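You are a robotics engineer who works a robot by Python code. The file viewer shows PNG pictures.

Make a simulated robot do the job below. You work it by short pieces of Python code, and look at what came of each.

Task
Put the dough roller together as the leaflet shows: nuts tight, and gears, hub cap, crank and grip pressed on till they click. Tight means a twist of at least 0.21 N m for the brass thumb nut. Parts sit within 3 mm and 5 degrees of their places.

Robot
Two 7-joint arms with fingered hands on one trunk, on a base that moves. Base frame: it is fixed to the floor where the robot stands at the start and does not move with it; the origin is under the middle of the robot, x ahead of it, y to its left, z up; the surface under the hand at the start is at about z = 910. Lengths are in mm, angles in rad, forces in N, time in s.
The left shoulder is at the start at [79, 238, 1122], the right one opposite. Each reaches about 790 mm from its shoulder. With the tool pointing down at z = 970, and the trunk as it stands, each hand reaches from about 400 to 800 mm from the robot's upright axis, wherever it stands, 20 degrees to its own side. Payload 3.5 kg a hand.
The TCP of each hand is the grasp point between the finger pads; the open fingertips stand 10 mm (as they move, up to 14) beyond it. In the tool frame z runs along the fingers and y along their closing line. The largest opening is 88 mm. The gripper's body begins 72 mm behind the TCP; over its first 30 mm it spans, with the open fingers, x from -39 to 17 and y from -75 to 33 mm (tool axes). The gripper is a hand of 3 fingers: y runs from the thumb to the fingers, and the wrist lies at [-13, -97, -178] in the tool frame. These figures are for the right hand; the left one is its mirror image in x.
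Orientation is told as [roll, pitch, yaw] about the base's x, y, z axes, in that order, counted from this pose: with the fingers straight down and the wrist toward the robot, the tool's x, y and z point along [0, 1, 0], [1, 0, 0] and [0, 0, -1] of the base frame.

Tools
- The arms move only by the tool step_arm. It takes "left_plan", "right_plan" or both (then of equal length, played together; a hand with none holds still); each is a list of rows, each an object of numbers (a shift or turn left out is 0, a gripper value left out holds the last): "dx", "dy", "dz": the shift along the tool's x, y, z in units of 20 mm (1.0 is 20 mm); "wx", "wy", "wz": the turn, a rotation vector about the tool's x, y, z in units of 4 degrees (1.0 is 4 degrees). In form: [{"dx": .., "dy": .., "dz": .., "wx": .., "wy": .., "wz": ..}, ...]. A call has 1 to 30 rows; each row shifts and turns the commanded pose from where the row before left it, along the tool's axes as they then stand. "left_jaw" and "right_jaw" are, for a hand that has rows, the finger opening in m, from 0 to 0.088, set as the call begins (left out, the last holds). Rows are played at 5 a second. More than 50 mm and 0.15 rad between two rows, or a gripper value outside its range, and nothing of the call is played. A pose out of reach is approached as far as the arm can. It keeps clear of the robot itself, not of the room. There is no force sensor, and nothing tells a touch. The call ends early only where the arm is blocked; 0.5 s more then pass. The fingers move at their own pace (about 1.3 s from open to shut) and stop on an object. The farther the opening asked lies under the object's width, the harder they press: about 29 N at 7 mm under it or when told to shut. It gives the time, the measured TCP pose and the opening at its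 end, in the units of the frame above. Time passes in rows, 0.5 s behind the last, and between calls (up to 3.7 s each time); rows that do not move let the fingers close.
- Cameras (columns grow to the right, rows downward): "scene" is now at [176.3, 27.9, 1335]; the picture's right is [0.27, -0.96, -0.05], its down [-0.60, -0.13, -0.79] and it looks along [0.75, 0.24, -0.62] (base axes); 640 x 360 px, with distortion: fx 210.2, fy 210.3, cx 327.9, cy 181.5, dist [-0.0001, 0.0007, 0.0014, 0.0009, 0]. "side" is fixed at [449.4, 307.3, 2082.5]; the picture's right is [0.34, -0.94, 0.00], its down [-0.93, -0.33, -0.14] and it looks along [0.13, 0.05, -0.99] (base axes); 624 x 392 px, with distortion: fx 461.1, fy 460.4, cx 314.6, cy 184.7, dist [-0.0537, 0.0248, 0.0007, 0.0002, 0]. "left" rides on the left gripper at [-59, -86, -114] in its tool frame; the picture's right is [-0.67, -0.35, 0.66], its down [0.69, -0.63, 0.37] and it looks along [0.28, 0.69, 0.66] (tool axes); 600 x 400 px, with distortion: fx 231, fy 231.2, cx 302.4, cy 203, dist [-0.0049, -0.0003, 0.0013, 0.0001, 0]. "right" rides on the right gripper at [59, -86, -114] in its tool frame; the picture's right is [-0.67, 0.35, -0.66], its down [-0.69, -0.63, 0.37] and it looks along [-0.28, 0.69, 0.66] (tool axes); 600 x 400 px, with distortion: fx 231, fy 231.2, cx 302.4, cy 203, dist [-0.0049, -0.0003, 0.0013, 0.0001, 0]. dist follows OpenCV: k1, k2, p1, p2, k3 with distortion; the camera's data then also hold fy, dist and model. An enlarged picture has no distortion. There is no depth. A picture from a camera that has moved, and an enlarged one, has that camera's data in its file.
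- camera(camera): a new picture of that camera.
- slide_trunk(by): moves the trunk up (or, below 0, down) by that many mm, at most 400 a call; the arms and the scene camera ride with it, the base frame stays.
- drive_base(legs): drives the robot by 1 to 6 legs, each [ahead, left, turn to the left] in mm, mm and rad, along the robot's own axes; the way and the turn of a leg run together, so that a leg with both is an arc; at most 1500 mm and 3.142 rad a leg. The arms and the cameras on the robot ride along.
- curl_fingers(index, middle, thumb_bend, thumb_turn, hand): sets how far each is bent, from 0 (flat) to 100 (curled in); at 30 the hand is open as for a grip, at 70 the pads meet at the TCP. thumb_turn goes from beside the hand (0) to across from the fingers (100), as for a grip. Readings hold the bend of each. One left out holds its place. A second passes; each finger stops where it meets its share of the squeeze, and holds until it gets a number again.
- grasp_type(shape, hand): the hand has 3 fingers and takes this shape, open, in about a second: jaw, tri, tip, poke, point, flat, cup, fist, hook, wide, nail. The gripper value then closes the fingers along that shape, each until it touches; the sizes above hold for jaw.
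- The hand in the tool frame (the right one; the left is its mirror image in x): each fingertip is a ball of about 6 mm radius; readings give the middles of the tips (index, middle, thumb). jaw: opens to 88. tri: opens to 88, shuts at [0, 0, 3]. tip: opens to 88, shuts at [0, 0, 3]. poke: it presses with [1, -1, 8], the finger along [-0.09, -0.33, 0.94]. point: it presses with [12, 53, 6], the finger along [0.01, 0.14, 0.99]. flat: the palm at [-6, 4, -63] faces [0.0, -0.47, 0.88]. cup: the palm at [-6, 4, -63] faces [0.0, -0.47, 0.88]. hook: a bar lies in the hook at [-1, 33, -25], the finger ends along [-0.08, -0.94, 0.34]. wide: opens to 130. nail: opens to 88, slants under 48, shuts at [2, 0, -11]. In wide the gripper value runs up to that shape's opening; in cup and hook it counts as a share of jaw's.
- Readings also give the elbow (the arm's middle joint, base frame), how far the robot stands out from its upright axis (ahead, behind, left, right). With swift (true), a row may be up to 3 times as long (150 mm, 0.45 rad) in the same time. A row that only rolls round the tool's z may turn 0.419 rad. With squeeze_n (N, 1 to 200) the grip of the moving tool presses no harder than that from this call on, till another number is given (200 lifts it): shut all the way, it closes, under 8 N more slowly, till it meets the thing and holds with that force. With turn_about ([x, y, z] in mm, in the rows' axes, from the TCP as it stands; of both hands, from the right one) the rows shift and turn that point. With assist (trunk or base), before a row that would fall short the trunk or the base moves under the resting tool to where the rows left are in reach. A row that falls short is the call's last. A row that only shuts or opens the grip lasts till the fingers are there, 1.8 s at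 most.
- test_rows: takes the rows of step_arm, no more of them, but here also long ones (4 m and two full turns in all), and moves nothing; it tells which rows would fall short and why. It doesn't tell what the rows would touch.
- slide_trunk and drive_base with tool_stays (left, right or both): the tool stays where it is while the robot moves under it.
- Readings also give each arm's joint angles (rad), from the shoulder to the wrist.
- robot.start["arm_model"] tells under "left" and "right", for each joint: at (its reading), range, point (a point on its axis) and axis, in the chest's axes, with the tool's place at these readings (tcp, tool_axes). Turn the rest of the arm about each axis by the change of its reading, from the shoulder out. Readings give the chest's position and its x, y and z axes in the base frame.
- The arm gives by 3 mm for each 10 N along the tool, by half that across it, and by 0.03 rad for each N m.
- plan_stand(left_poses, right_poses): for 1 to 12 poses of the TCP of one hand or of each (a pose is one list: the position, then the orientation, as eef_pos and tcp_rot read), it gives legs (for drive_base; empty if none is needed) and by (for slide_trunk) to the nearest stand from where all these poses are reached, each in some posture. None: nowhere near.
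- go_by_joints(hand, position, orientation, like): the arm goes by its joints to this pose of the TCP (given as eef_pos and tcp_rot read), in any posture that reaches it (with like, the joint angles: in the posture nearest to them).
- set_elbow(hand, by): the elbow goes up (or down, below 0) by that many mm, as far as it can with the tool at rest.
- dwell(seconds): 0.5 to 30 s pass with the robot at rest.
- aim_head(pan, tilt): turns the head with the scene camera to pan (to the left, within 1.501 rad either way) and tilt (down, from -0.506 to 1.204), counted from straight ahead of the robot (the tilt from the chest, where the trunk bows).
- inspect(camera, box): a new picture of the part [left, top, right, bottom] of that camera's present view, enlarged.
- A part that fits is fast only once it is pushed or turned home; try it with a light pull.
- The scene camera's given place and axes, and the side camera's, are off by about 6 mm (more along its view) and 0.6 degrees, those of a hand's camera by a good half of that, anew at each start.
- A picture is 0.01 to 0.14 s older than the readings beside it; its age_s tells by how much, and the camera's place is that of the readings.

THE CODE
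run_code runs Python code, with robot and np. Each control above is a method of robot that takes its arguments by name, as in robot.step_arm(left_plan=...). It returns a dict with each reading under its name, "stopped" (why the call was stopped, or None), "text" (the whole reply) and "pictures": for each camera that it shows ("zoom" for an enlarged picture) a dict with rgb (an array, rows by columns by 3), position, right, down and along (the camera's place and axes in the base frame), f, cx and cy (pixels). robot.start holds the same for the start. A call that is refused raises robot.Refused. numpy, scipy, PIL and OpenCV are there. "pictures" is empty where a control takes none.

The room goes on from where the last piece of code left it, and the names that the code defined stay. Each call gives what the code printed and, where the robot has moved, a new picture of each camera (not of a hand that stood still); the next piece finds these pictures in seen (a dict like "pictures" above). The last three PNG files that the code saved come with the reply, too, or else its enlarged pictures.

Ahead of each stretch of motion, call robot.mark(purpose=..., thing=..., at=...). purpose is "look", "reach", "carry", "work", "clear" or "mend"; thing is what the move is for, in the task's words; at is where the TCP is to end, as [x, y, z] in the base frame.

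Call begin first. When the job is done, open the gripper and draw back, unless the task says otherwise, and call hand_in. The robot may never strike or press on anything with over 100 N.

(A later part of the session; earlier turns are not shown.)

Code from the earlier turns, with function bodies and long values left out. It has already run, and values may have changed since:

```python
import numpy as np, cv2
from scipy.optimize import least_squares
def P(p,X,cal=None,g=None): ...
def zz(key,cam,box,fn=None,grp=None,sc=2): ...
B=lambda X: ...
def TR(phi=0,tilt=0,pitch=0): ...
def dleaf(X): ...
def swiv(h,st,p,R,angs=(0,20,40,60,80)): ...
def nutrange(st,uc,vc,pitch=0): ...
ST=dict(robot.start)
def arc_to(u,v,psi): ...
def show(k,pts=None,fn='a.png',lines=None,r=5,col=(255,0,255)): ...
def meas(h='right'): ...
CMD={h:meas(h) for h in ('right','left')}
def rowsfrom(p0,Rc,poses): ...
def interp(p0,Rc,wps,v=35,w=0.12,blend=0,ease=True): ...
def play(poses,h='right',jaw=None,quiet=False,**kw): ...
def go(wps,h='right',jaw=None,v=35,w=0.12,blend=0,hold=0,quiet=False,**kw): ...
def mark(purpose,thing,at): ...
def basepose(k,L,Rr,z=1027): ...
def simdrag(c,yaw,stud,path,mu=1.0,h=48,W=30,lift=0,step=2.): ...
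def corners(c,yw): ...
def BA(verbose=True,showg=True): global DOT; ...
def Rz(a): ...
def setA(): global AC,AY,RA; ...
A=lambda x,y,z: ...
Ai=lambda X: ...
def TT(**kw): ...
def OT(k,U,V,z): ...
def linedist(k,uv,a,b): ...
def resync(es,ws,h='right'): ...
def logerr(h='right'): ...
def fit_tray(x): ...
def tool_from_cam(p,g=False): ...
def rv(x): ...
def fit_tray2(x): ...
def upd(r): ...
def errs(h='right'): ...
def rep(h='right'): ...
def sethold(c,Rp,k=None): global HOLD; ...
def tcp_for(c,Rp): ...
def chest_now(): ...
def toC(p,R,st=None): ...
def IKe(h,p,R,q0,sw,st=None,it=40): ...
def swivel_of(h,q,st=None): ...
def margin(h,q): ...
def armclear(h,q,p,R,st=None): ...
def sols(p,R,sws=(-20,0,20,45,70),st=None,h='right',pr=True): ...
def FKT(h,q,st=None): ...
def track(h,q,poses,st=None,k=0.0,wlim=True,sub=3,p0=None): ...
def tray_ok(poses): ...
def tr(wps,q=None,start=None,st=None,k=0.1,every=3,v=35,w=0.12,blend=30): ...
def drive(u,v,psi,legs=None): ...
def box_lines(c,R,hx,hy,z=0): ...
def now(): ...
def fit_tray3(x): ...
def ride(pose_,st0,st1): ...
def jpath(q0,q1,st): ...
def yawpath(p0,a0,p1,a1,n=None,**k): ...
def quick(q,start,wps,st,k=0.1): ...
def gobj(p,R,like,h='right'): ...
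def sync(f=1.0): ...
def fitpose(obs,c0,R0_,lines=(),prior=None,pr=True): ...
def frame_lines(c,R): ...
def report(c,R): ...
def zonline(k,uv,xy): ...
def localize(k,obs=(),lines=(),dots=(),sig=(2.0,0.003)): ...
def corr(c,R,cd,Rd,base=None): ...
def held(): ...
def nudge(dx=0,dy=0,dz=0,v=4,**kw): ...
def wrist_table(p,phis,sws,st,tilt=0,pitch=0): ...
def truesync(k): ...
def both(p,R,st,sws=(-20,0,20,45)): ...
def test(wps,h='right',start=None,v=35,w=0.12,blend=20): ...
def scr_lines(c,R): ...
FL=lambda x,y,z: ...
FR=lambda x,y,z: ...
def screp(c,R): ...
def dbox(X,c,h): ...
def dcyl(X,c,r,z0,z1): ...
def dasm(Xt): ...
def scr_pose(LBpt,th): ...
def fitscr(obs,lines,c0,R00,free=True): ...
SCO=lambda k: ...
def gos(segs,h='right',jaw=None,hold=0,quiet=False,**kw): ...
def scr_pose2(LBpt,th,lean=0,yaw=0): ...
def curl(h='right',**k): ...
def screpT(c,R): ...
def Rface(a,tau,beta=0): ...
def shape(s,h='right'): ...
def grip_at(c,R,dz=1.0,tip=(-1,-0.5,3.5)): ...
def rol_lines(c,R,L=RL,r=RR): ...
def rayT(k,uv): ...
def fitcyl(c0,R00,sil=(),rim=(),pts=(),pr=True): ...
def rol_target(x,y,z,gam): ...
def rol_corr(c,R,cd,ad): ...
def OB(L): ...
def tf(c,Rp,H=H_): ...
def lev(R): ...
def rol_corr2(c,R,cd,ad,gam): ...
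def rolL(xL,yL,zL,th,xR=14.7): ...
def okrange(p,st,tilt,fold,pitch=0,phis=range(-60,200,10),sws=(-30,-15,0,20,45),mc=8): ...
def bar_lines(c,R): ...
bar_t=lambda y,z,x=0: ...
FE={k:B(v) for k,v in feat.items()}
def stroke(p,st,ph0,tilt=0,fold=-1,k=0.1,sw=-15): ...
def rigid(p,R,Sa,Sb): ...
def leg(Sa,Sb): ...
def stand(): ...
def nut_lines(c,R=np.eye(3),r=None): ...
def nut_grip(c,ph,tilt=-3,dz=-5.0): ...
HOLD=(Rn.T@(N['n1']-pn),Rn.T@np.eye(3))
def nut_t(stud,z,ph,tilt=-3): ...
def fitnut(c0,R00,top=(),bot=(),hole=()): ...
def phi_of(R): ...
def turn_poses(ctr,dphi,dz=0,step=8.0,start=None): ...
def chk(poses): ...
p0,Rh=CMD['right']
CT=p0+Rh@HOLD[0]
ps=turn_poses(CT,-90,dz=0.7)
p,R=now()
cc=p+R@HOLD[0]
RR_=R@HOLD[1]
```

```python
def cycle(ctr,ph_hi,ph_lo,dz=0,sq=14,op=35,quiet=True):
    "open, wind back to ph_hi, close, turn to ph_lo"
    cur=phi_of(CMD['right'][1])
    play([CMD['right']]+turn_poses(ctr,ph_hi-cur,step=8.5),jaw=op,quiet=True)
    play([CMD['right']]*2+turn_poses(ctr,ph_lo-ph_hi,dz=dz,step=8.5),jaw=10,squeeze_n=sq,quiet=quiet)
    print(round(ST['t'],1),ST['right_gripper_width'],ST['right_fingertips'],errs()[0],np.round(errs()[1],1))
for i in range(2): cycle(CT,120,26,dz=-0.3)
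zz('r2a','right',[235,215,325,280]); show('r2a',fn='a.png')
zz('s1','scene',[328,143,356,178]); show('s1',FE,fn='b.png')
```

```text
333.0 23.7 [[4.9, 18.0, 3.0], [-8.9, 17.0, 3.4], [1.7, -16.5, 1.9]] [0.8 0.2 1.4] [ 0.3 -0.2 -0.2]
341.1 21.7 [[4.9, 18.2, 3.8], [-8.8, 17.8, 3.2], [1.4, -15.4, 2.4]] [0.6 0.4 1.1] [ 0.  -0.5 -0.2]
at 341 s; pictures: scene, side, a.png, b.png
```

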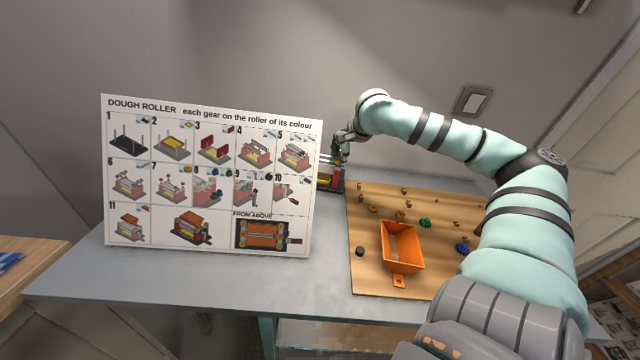

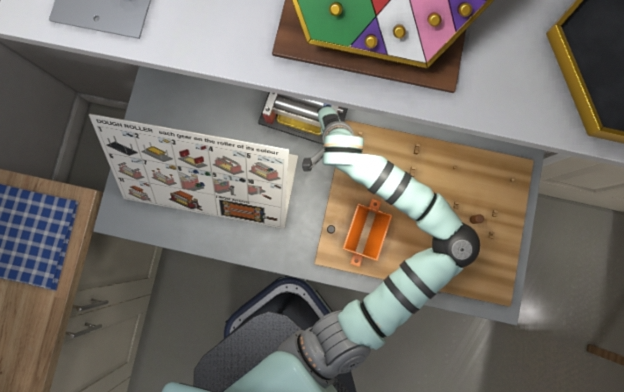

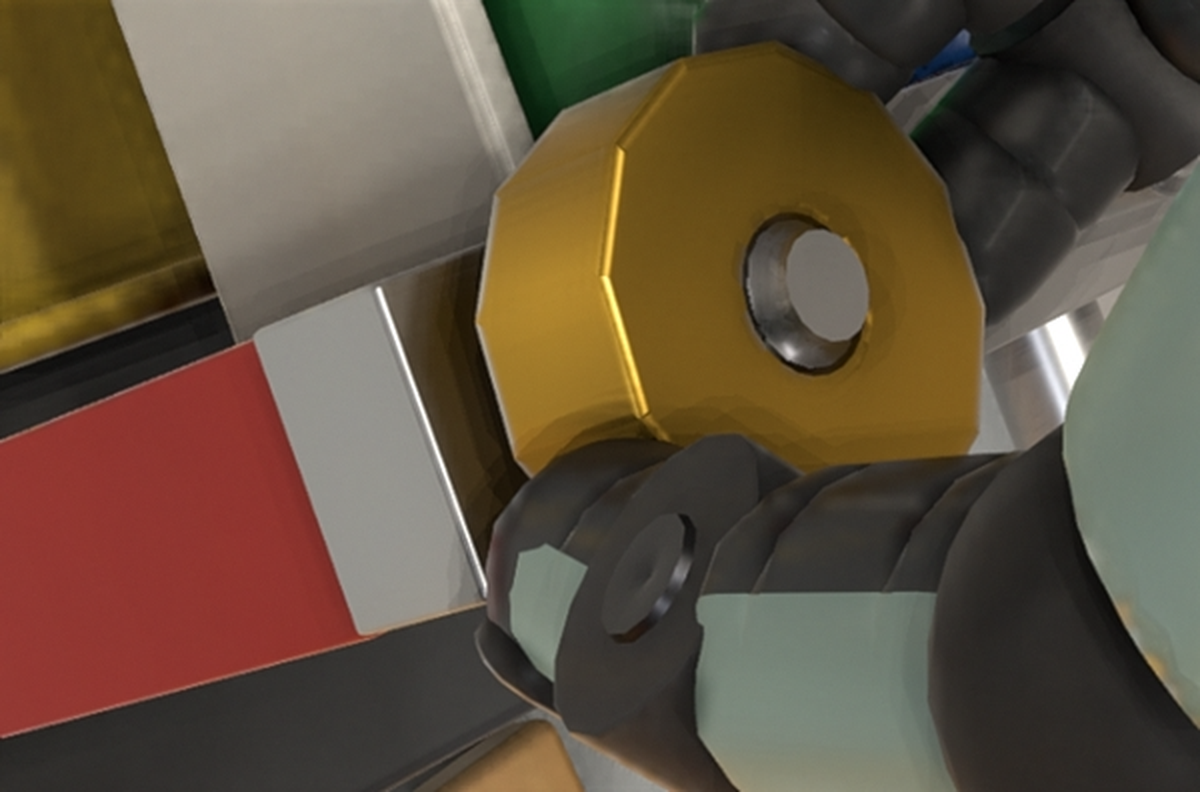

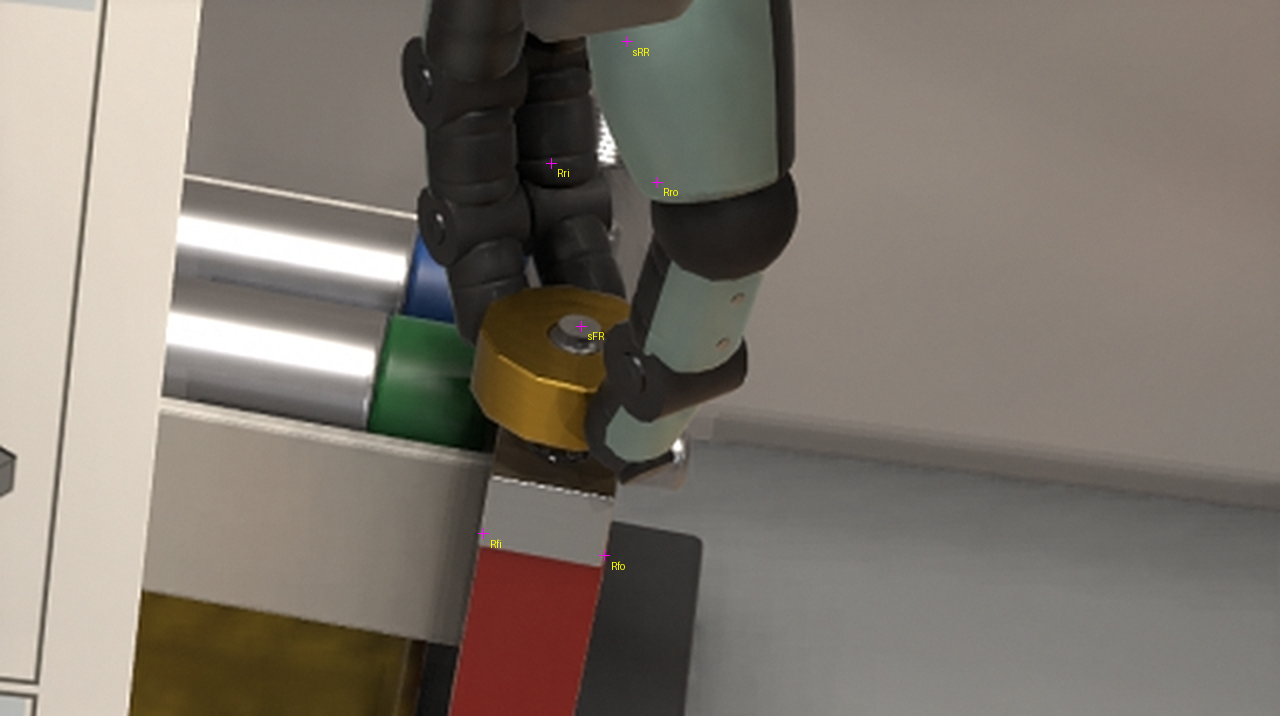

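```python
def roll_to(ph,step=14.0,z=None,ctr=None):
    p,R=CMD['right']; cur=phi_of(R); d=ph-cur; n=max(2,int(np.ceil(abs(d)/step))+1); wt=np.ones(n); wt[0]=wt[-1]=0.5; s=np.cumsum(wt)/wt.sum()
    return [(p.copy(),TR(cur+d*t,0)) for t in s]
def twist():
    t=np.array(ST['right_fingertips']); f=(t[0]+t[1])/2-t[2]; return round(float(np.degrees(np.arctan2(f[0]+2.0,f[1]))),1)
def stroke1(hi,lo,sq=14,op=35,step=13):
    play([CMD['right']]+roll_to(hi,18),jaw=op,quiet=True)
    play([CMD['right']]*2+roll_to(lo,step),jaw=10,squeeze_n=sq,quiet=True)
    e=errs(); print(round(ST['t'],1),ST['right_gripper_width'],ST['right_fingertips'],'tw',twist(),e[0],np.round(e[1],1))
# first return stroke also brings the tool upright on the stud's axis
pT=np.array([CT[0],CT[1],1022.2])
ps=interp(*CMD['right'],[(pT,TR(40,0))],v=3,w=0.13,ease=False)
play([CMD['right']]+ps+[(pT,TR(a,0)) for a in (56,74,92,108,118)],jaw=35,quiet=True)
play([CMD['right']]*2+roll_to(26,13),jaw=10,squeeze_n=14); print(ST['right_fingertips'],twist())
for i in range(2):
    if abs(twist())>7: break
    stroke1(118,26)
zz('r2a','right',[235,215,325,280]); show('r2a',fn='a.png')
zz('s1','scene',[328,143,356,178]); show('s1',FE,fn='b.png')
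```

```text
t=347.1 right cmd [ 762.6  283.4 1022.2] err [ 0.6 -0.8  1. ] [-0.08, -0.47, -0.46] eeferr [-0.4 -0.6  0.9] w 21.0 elb [ 540.  -29. 1174.] q [-0.43, 1.7, 0.72, 1.91, 1.7, -1.39, 1.19] 
[[5.9, 17.7, 2.9], [-8.9, 16.5, 2.9], [0.2, -16.1, 2.0]] 0.5
353.4 20.9 [[4.5, 17.9, 3.0], [-9.5, 15.8, 2.8], [1.0, -15.8, 1.9]] tw -2.6 [0.1 0.7 0.7] [ 0.1 -0.2 -0.1]
359.5 22.0 [[6.5, 16.9, 2.5], [-9.1, 16.0, 3.4], [0.9, -16.0, 1.8]] tw -0.4 [ 1.2 -0.4  1.2] [-0.1 -0.2 -0.3]
at 360 s; pictures: scene, right, side, a.png, b.png
```

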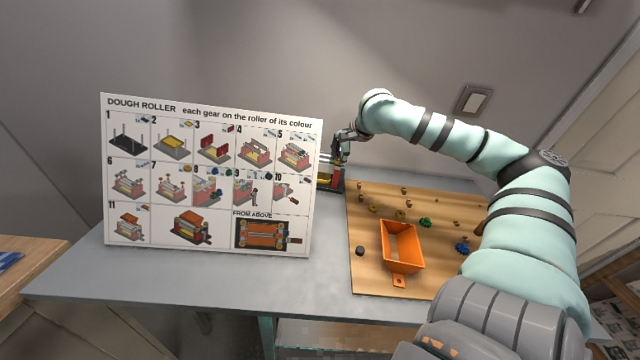

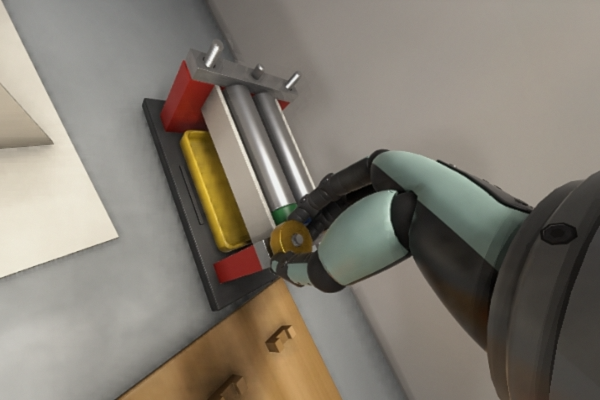

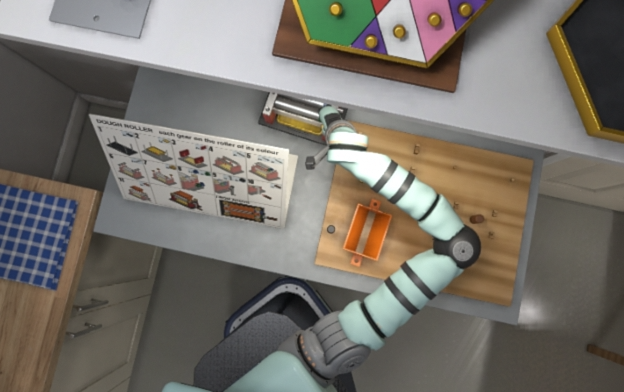

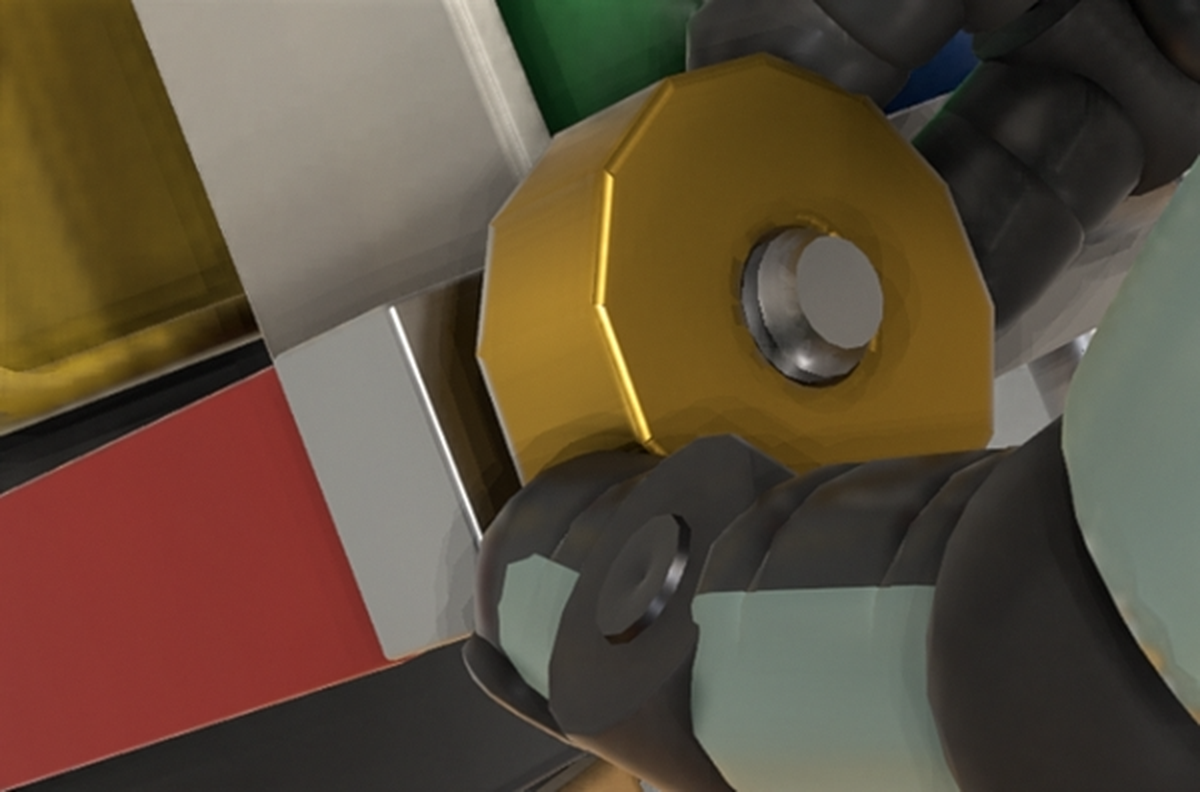

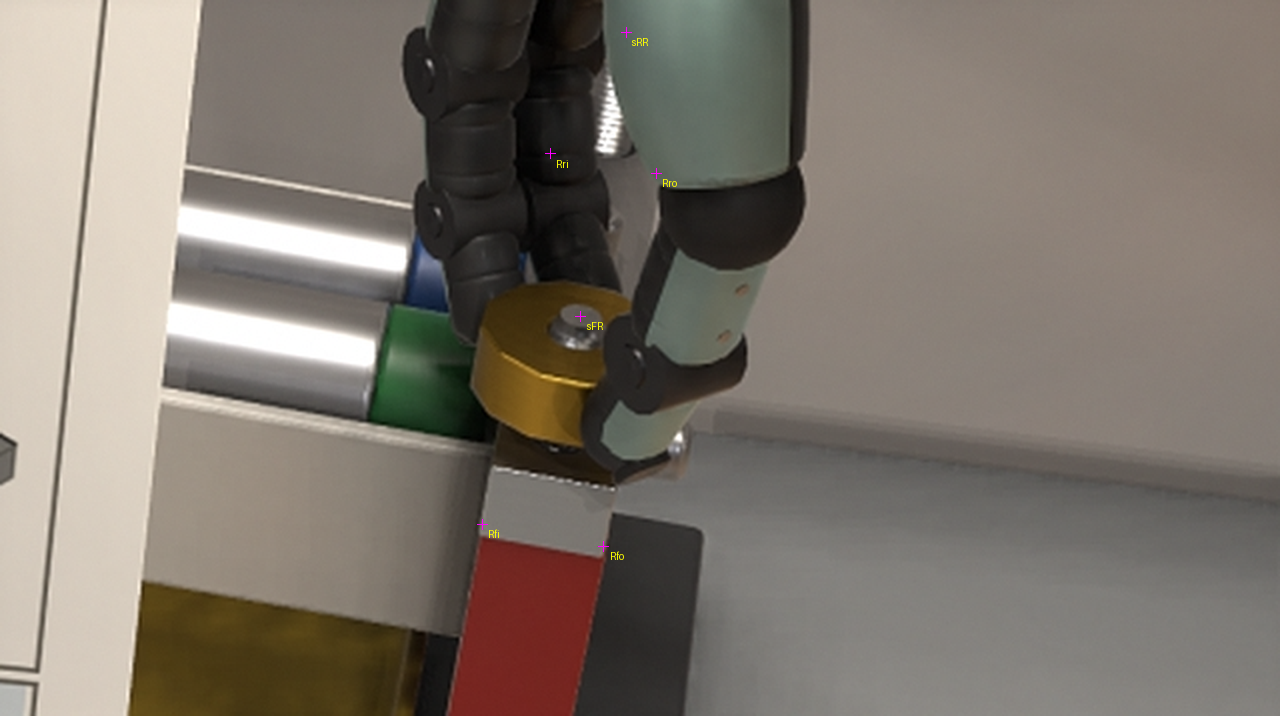

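```python
for i in range(3):
    stroke1(118,26)
    if abs(twist())>6: break
zz('r2a','right',[235,215,325,280]); show('r2a',fn='a.png')
zz('s1','scene',[328,143,356,178]); show('s1',FE,fn='b.png')
```

```text
365.5 20.6 [[5.3, 18.1, 3.5], [-10.5, 16.7, 2.7], [1.0, -16.6, 1.8]] tw -2.7 [-0.5 -0.1  1.5] [ 0.1 -0.4 -0.2]
371.5 20.5 [[4.2, 17.2, 4.1], [-10.2, 15.5, 2.9], [1.0, -15.9, 1.6]] tw -3.5 [0.5 0.6 1.5] [ 0.1 -0.1 -0. ]
377.6 21.5 [[5.0, 16.6, 2.8], [-9.9, 15.0, 2.1], [0.8, -16.0, 2.1]] tw -2.3 [ 0.8 -0.6 -0.3] [ 0.1 -0.2 -0.4]
at 378 s; pictures: scene, side, a.png, b.png
```

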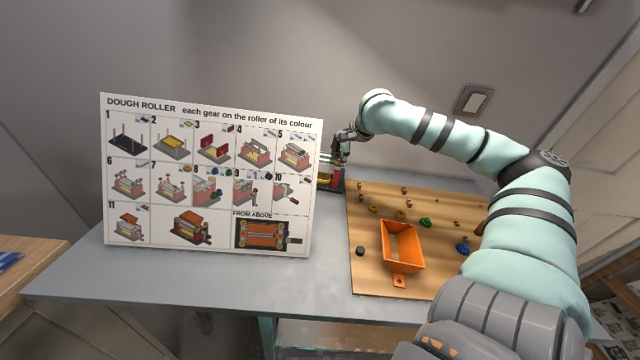

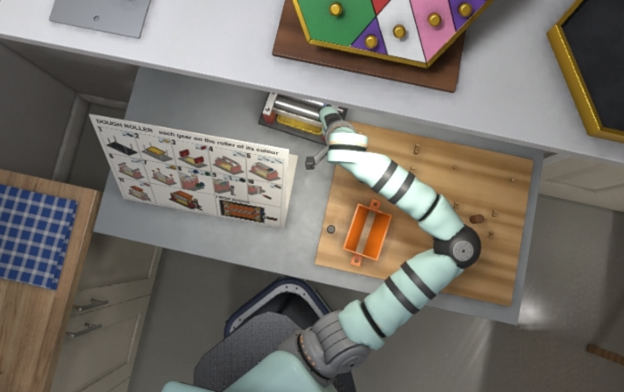

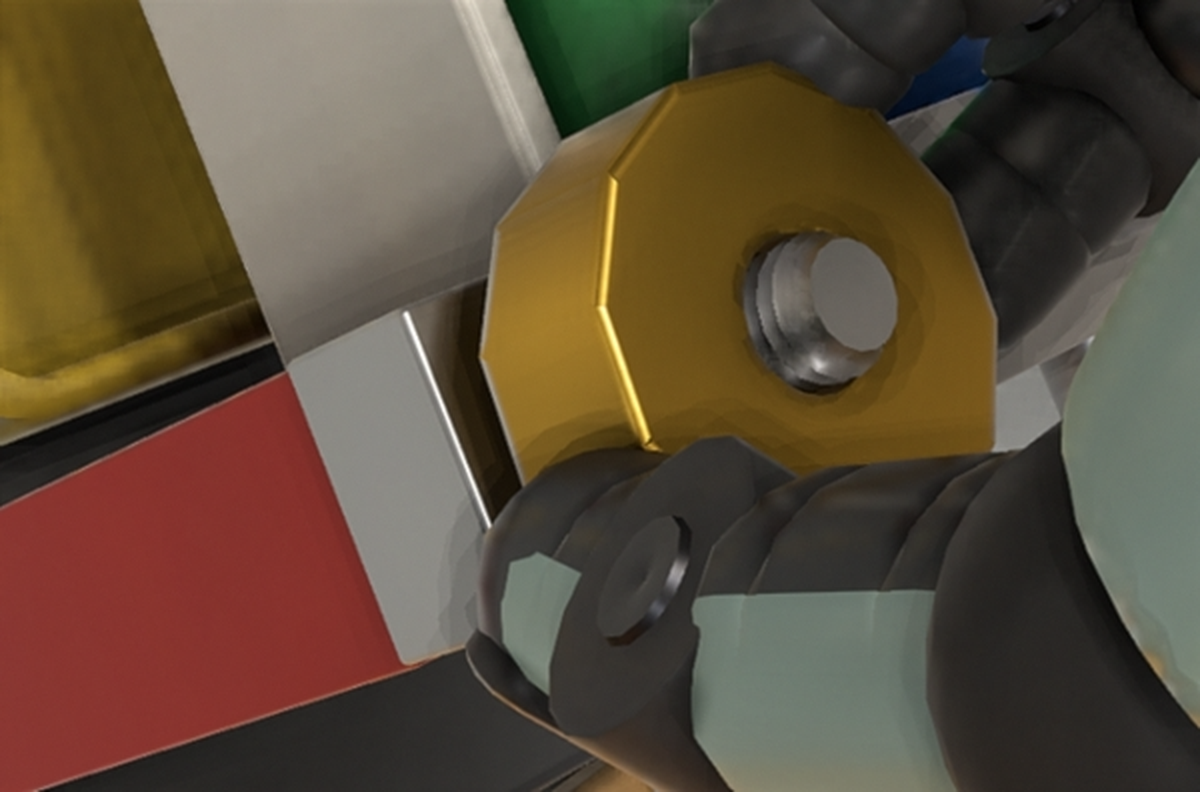

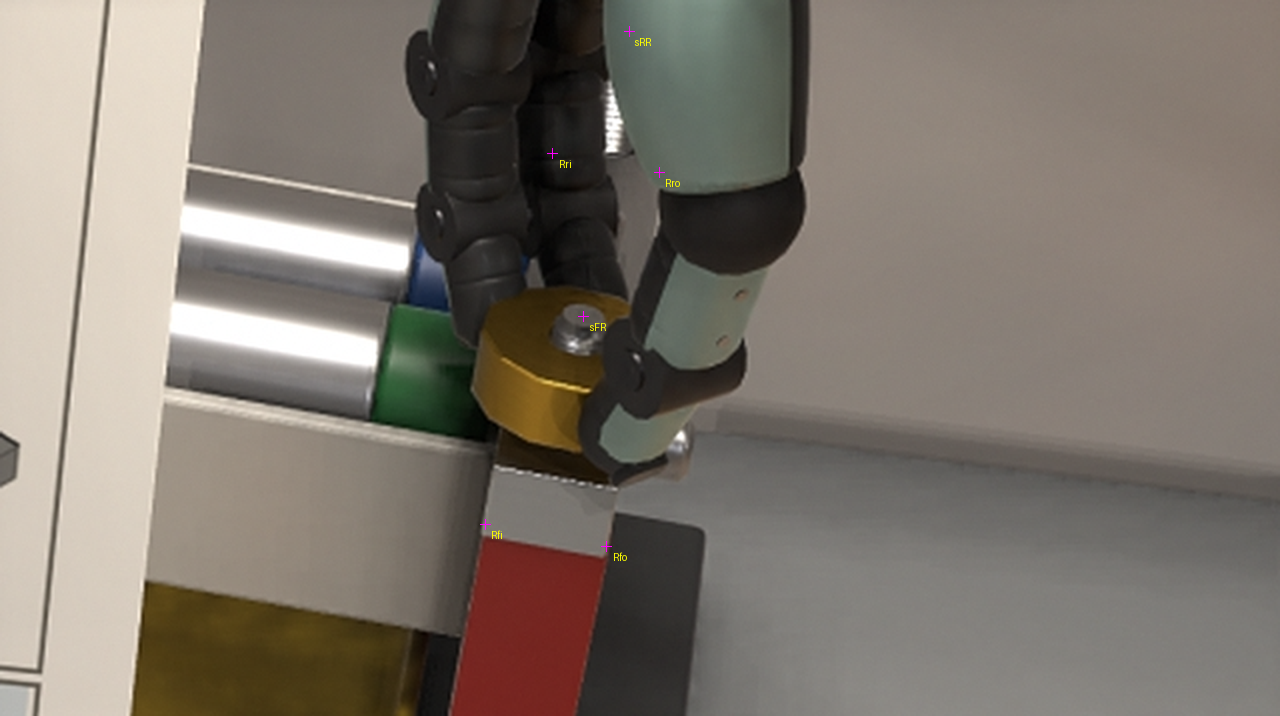

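```python
for i in range(2):
    stroke1(118,26)
    if abs(twist())>6: break
zz('r2a','right',[235,215,325,280]); show('r2a',fn='a.png')
zz('s1','scene',[328,143,356,178]); show('s1',FE,fn='b.png')
```

```text
383.5 21.8 [[5.5, 16.2, 2.9], [-9.8, 16.1, 2.2], [1.5, -15.8, 2.6]] tw -3.0 [ 0.5 -0.5  0.6] [-0.1 -0.6 -0.3]
389.4 21.4 [[5.1, 15.7, 3.0], [-9.2, 15.7, 4.1], [1.3, -16.4, 2.4]] tw -2.4 [ 1.  -0.4  1.8] [-0.1 -0.7 -0.2]
at 389 s; pictures: scene, side, a.png, b.png
```

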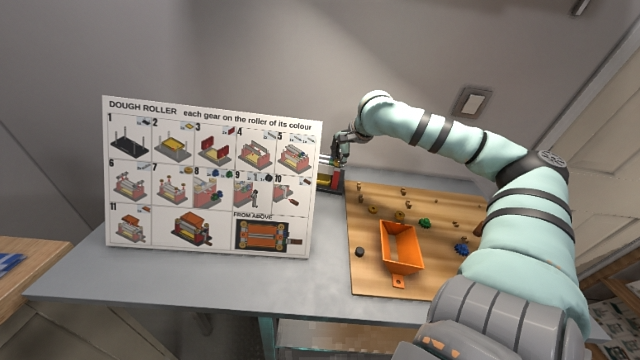

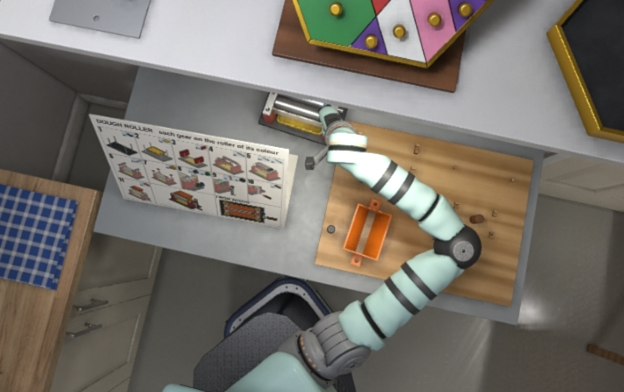

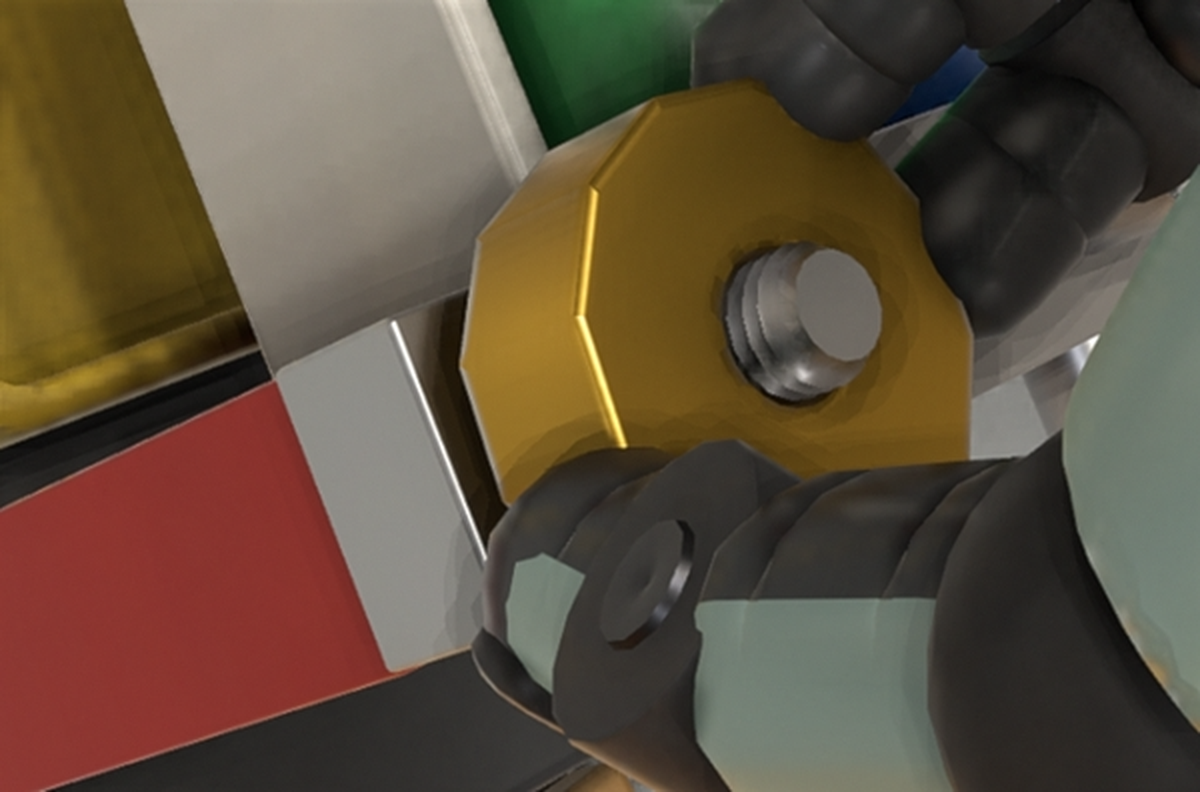

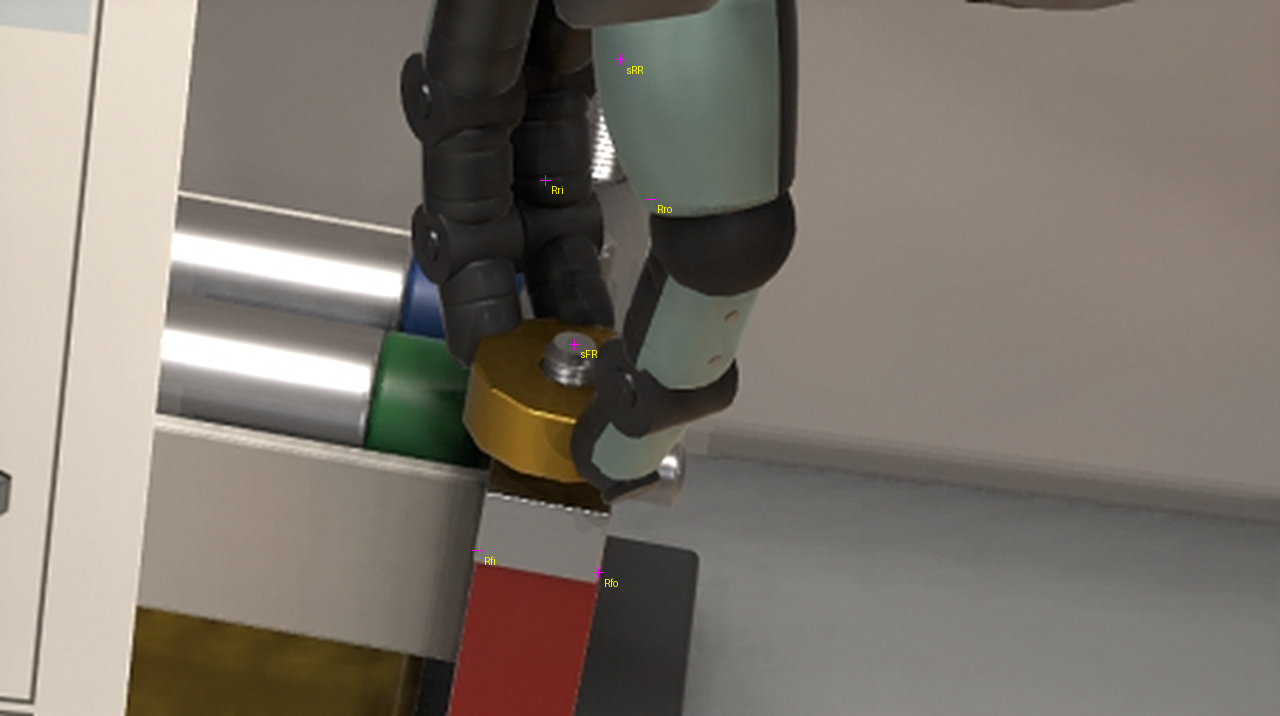

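```python
pT=np.array([CT[0],CT[1],1019.3])
play([CMD['right'],(pT+[0,0,1.5],TR(33,0)),(pT,TR(41,0))]+[(pT,TR(a,0)) for a in (58,76,94,110,118)],jaw=35,quiet=True)
play([CMD['right']]*3,jaw=8,squeeze_n=22); print(ST['right_fingertips'],twist())
zz('r1a','right',[235,215,325,280]); show('r1a',fn='a.png')
play(roll_to(73,11)); print(ST['right_fingertips'],twist())
zz('r2a','right',[235,215,325,280]); show('r2a',fn='b.png')
zz('s1','scene',[328,143,356,178]); show('s1',FE,fn='c.png')
```

```text
t=393.7 right cmd [ 762.6  283.4 1019.3] err [-1.2 -1.6  0.3] [0.11, 0.16, -0.33] eeferr [-1.6 -2.3 -0.8] w 23.6 elb [ 587.   38. 1138.] q [0.52, 1.58, -0.1, 1.28, 2.8, -1.97, -0.6] 
[[5.7, 17.1, 3.5], [-9.4, 18.1, 1.5], [0.1, -16.0, 1.9]] 0.1
t=395.3 right cmd [ 762.6  283.4 1019.3] err [ 0.6 -0.7  1.7] [0.18, 0.02, -0.3] eeferr [-2.  -0.8  1.1] w 20.3 elb [ 548.  -19. 1141.] q [-0.17, 1.61, 0.54, 1.64, 2.26, -1.38, 0.01] 
[[7.2, 16.0, 1.9], [-8.9, 16.3, 2.5], [1.3, -15.6, 2.6]] -0.3
at 395 s; pictures: scene, right, side, a.png, b.png, c.png
```

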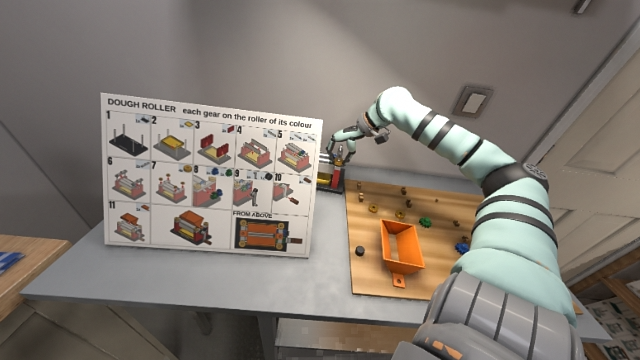

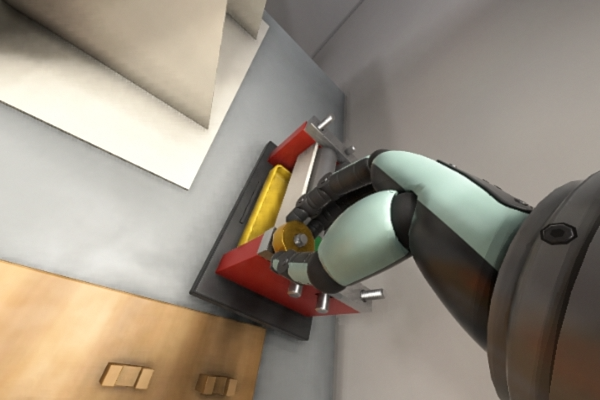

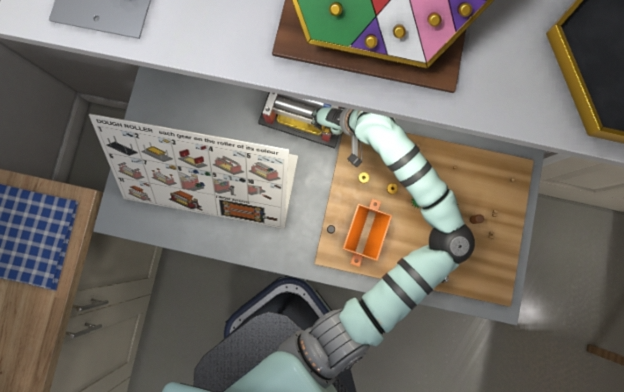

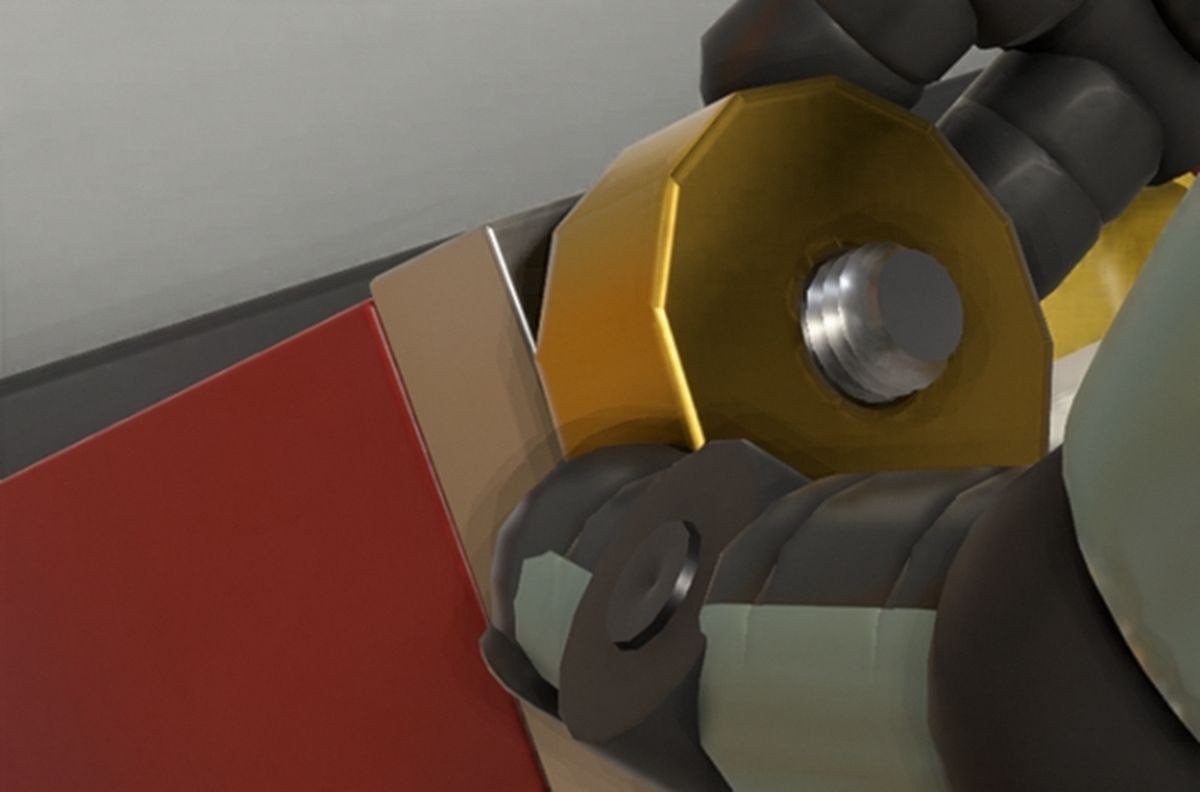

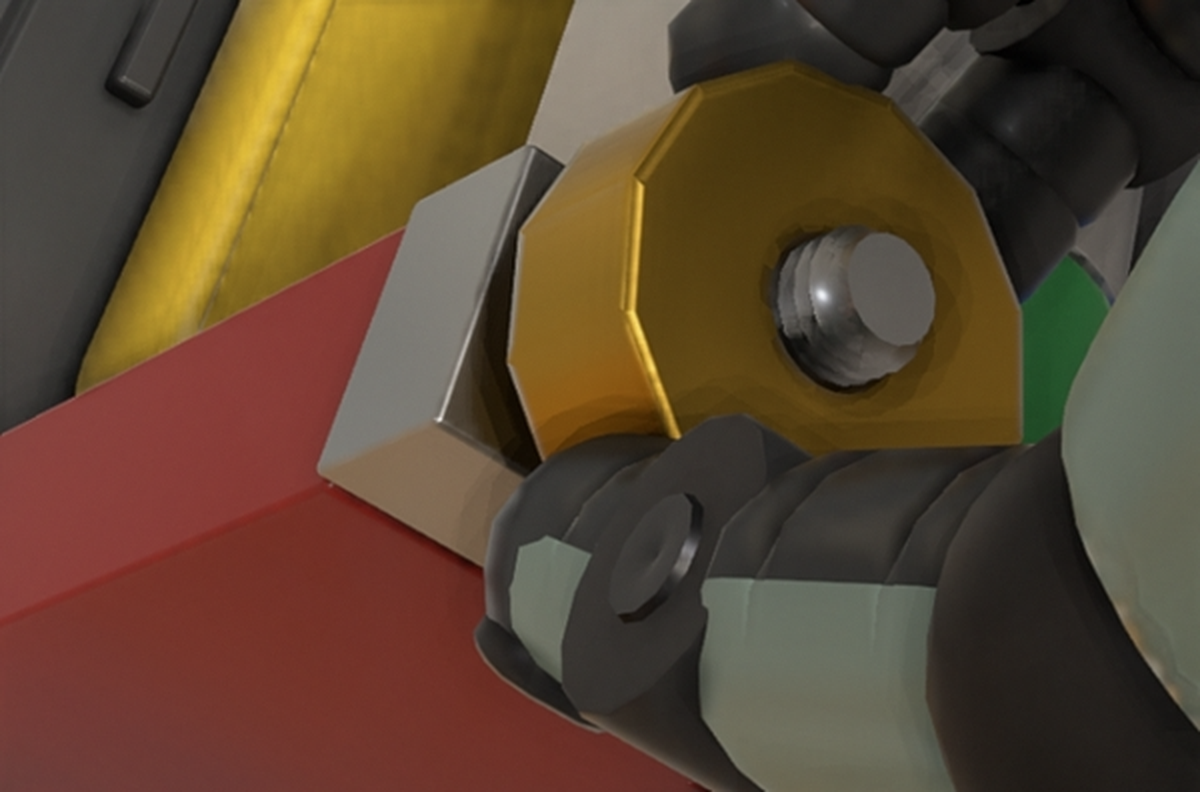

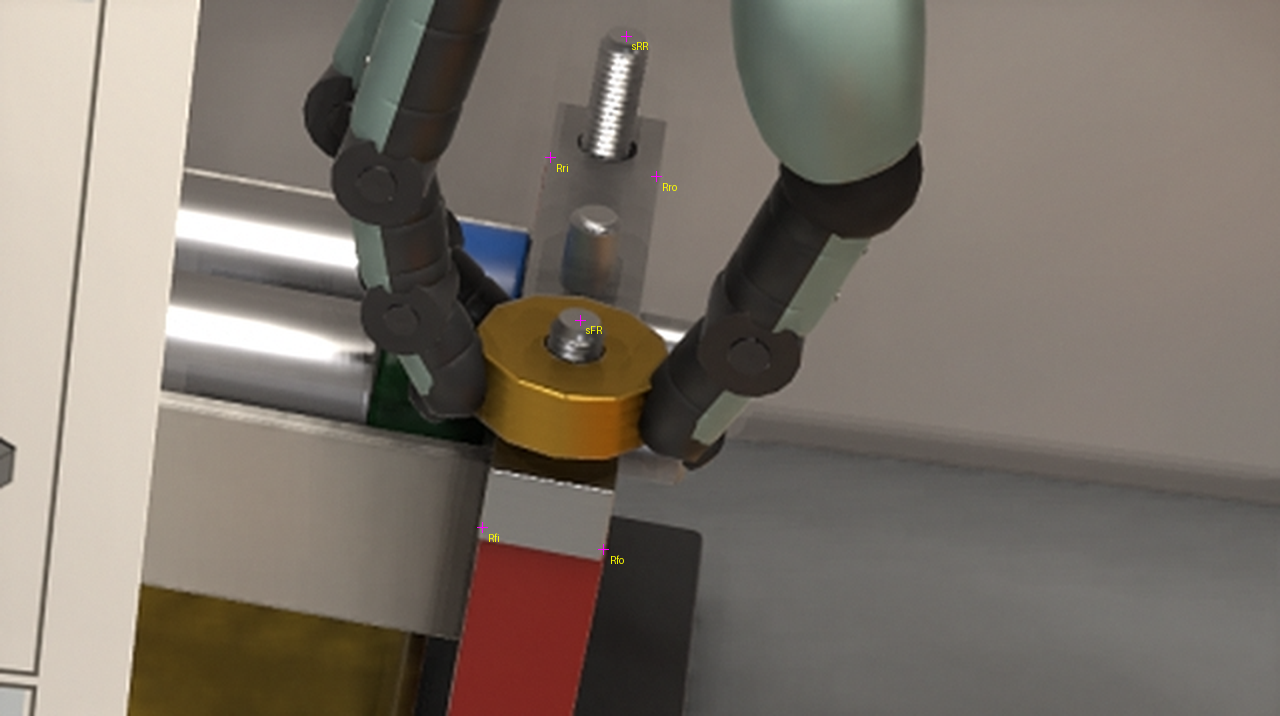

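```python
import cv2
def nutphase(key='np',pr=True):
    p=zz(key,'right',[235,215,325,280]); im=p['rgb']; hsv=cv2.cvtColor(im,cv2.COLOR_RGB2HSV)
    m=((hsv[...,0]>=12)&(hsv[...,0]<=30)&(hsv[...,1]>150)&(hsv[...,2]>55)).astype(np.uint8)
    pt,Rt=tool_from_cam(key,True); c0=pt+Rt@np.array([0.5,0.8,-3.0]); u0=P(p,B(c0))/2
    m=cv2.morphologyEx(m,cv2.MORPH_OPEN,np.ones((3,3),np.uint8)); n,lab=cv2.connectedComponents(m); ids=lab[int(u0[1])-70:int(u0[1])+50,int(u0[0])-110:int(u0[0])+60]; ids=ids[ids>0]
    m=(lab==np.bincount(ids).argmax()).astype(np.uint8); cs=max(cv2.findContours(m,cv2.RETR_EXTERNAL,cv2.CHAIN_APPROX_NONE)[0],key=len)[:,0]*2.0+0.5
    cs=cs[cs[:,1]<425][::4]
    def f(x):
        a=np.radians(x[3]+30*np.arange(12)); V=np.c_[13.75*np.cos(a),13.75*np.sin(a),0*a]
        uv=P(p,np.array([B(x[:3]+v+[0,0,z]) for z in (-0.2,-10.3) for v in V])); h=cv2.convexHull(uv.astype(np.float32))[:,0].astype(float)
        idx=cv2.convexHull(uv.astype(np.float32),returnPoints=False)[:,0]; h=uv[idx]; e=np.roll(h,-1,0)-h; nn=np.c_[e[:,1],-e[:,0]]/np.linalg.norm(e,axis=1)[:,None]
        if ((h.mean(0)-h)*nn).sum(1).mean()>0: nn=-nn
        return ((cs[:,None]-h[None])*nn[None]).sum(2).max(1)
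    best=min((least_squares(f,np.r_[c0,a],loss='cauchy',f_scale=2.0,diff_step=None,x_scale=[1,1,1,3],max_nfev=40) for a in (0,10,20)),key=lambda s:s.cost)
    x=best.x; ph=(x[3]-phi_of(Rt))%30
    if pr: print('   nut: world phase',round(x[3]%30,1),'tool phase',round(ph,1),'in tool',Rt.T@(x[:3]-pt),'med res',np.median(np.abs(best.fun)).round(1))
    return x[3]%30,ph
nutphase()
play(roll_to(26,11),quiet=True); print(ST['right_fingertips'],twist()); nutphase()
for i in range(2):
    if abs(twist())>6: break
    stroke1(118,26,sq=22); nutphase()
show('np',fn='a.png')
zz('s1','scene',[328,143,356,178]); show('s1',FE,fn='b.png')
```

```text
nut: world phase 23.7 tool phase 11.0 in tool [-1.3  2.7 -2.6] med res 1.6
[[7.2, 16.0, 1.9], [-8.4, 15.9, 3.4], [1.3, -15.6, 2.6]] 0.2
   nut: world phase 5.8 tool phase 9.8 in tool [-1.2  2.4 -2.7] med res 6.7
403.1 18.7 [[7.2, 15.1, 2.6], [-8.4, 15.4, 2.7], [1.0, -15.3, 2.2]] tw 0.8 [1.7 1.6 0.2] [ 0.4 -0.4 -0.4]
   nut: world phase 7.0 tool phase 11.5 in tool [-0.8  2.3 -2.2] med res 5.8
409.3 20.6 [[6.3, 15.3, 2.5], [-9.8, 14.6, 3.2], [0.1, -15.8, 1.7]] tw 0.3 [ 1.6 -0.5  0.1] [-0.1 -0.5 -0.3]
   nut: world phase 7.2 tool phase 11.5 in tool [-0.7  2.2 -2.6] med res 1.2
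at 409 s; pictures: scene, right, side, a.png, b.png
```

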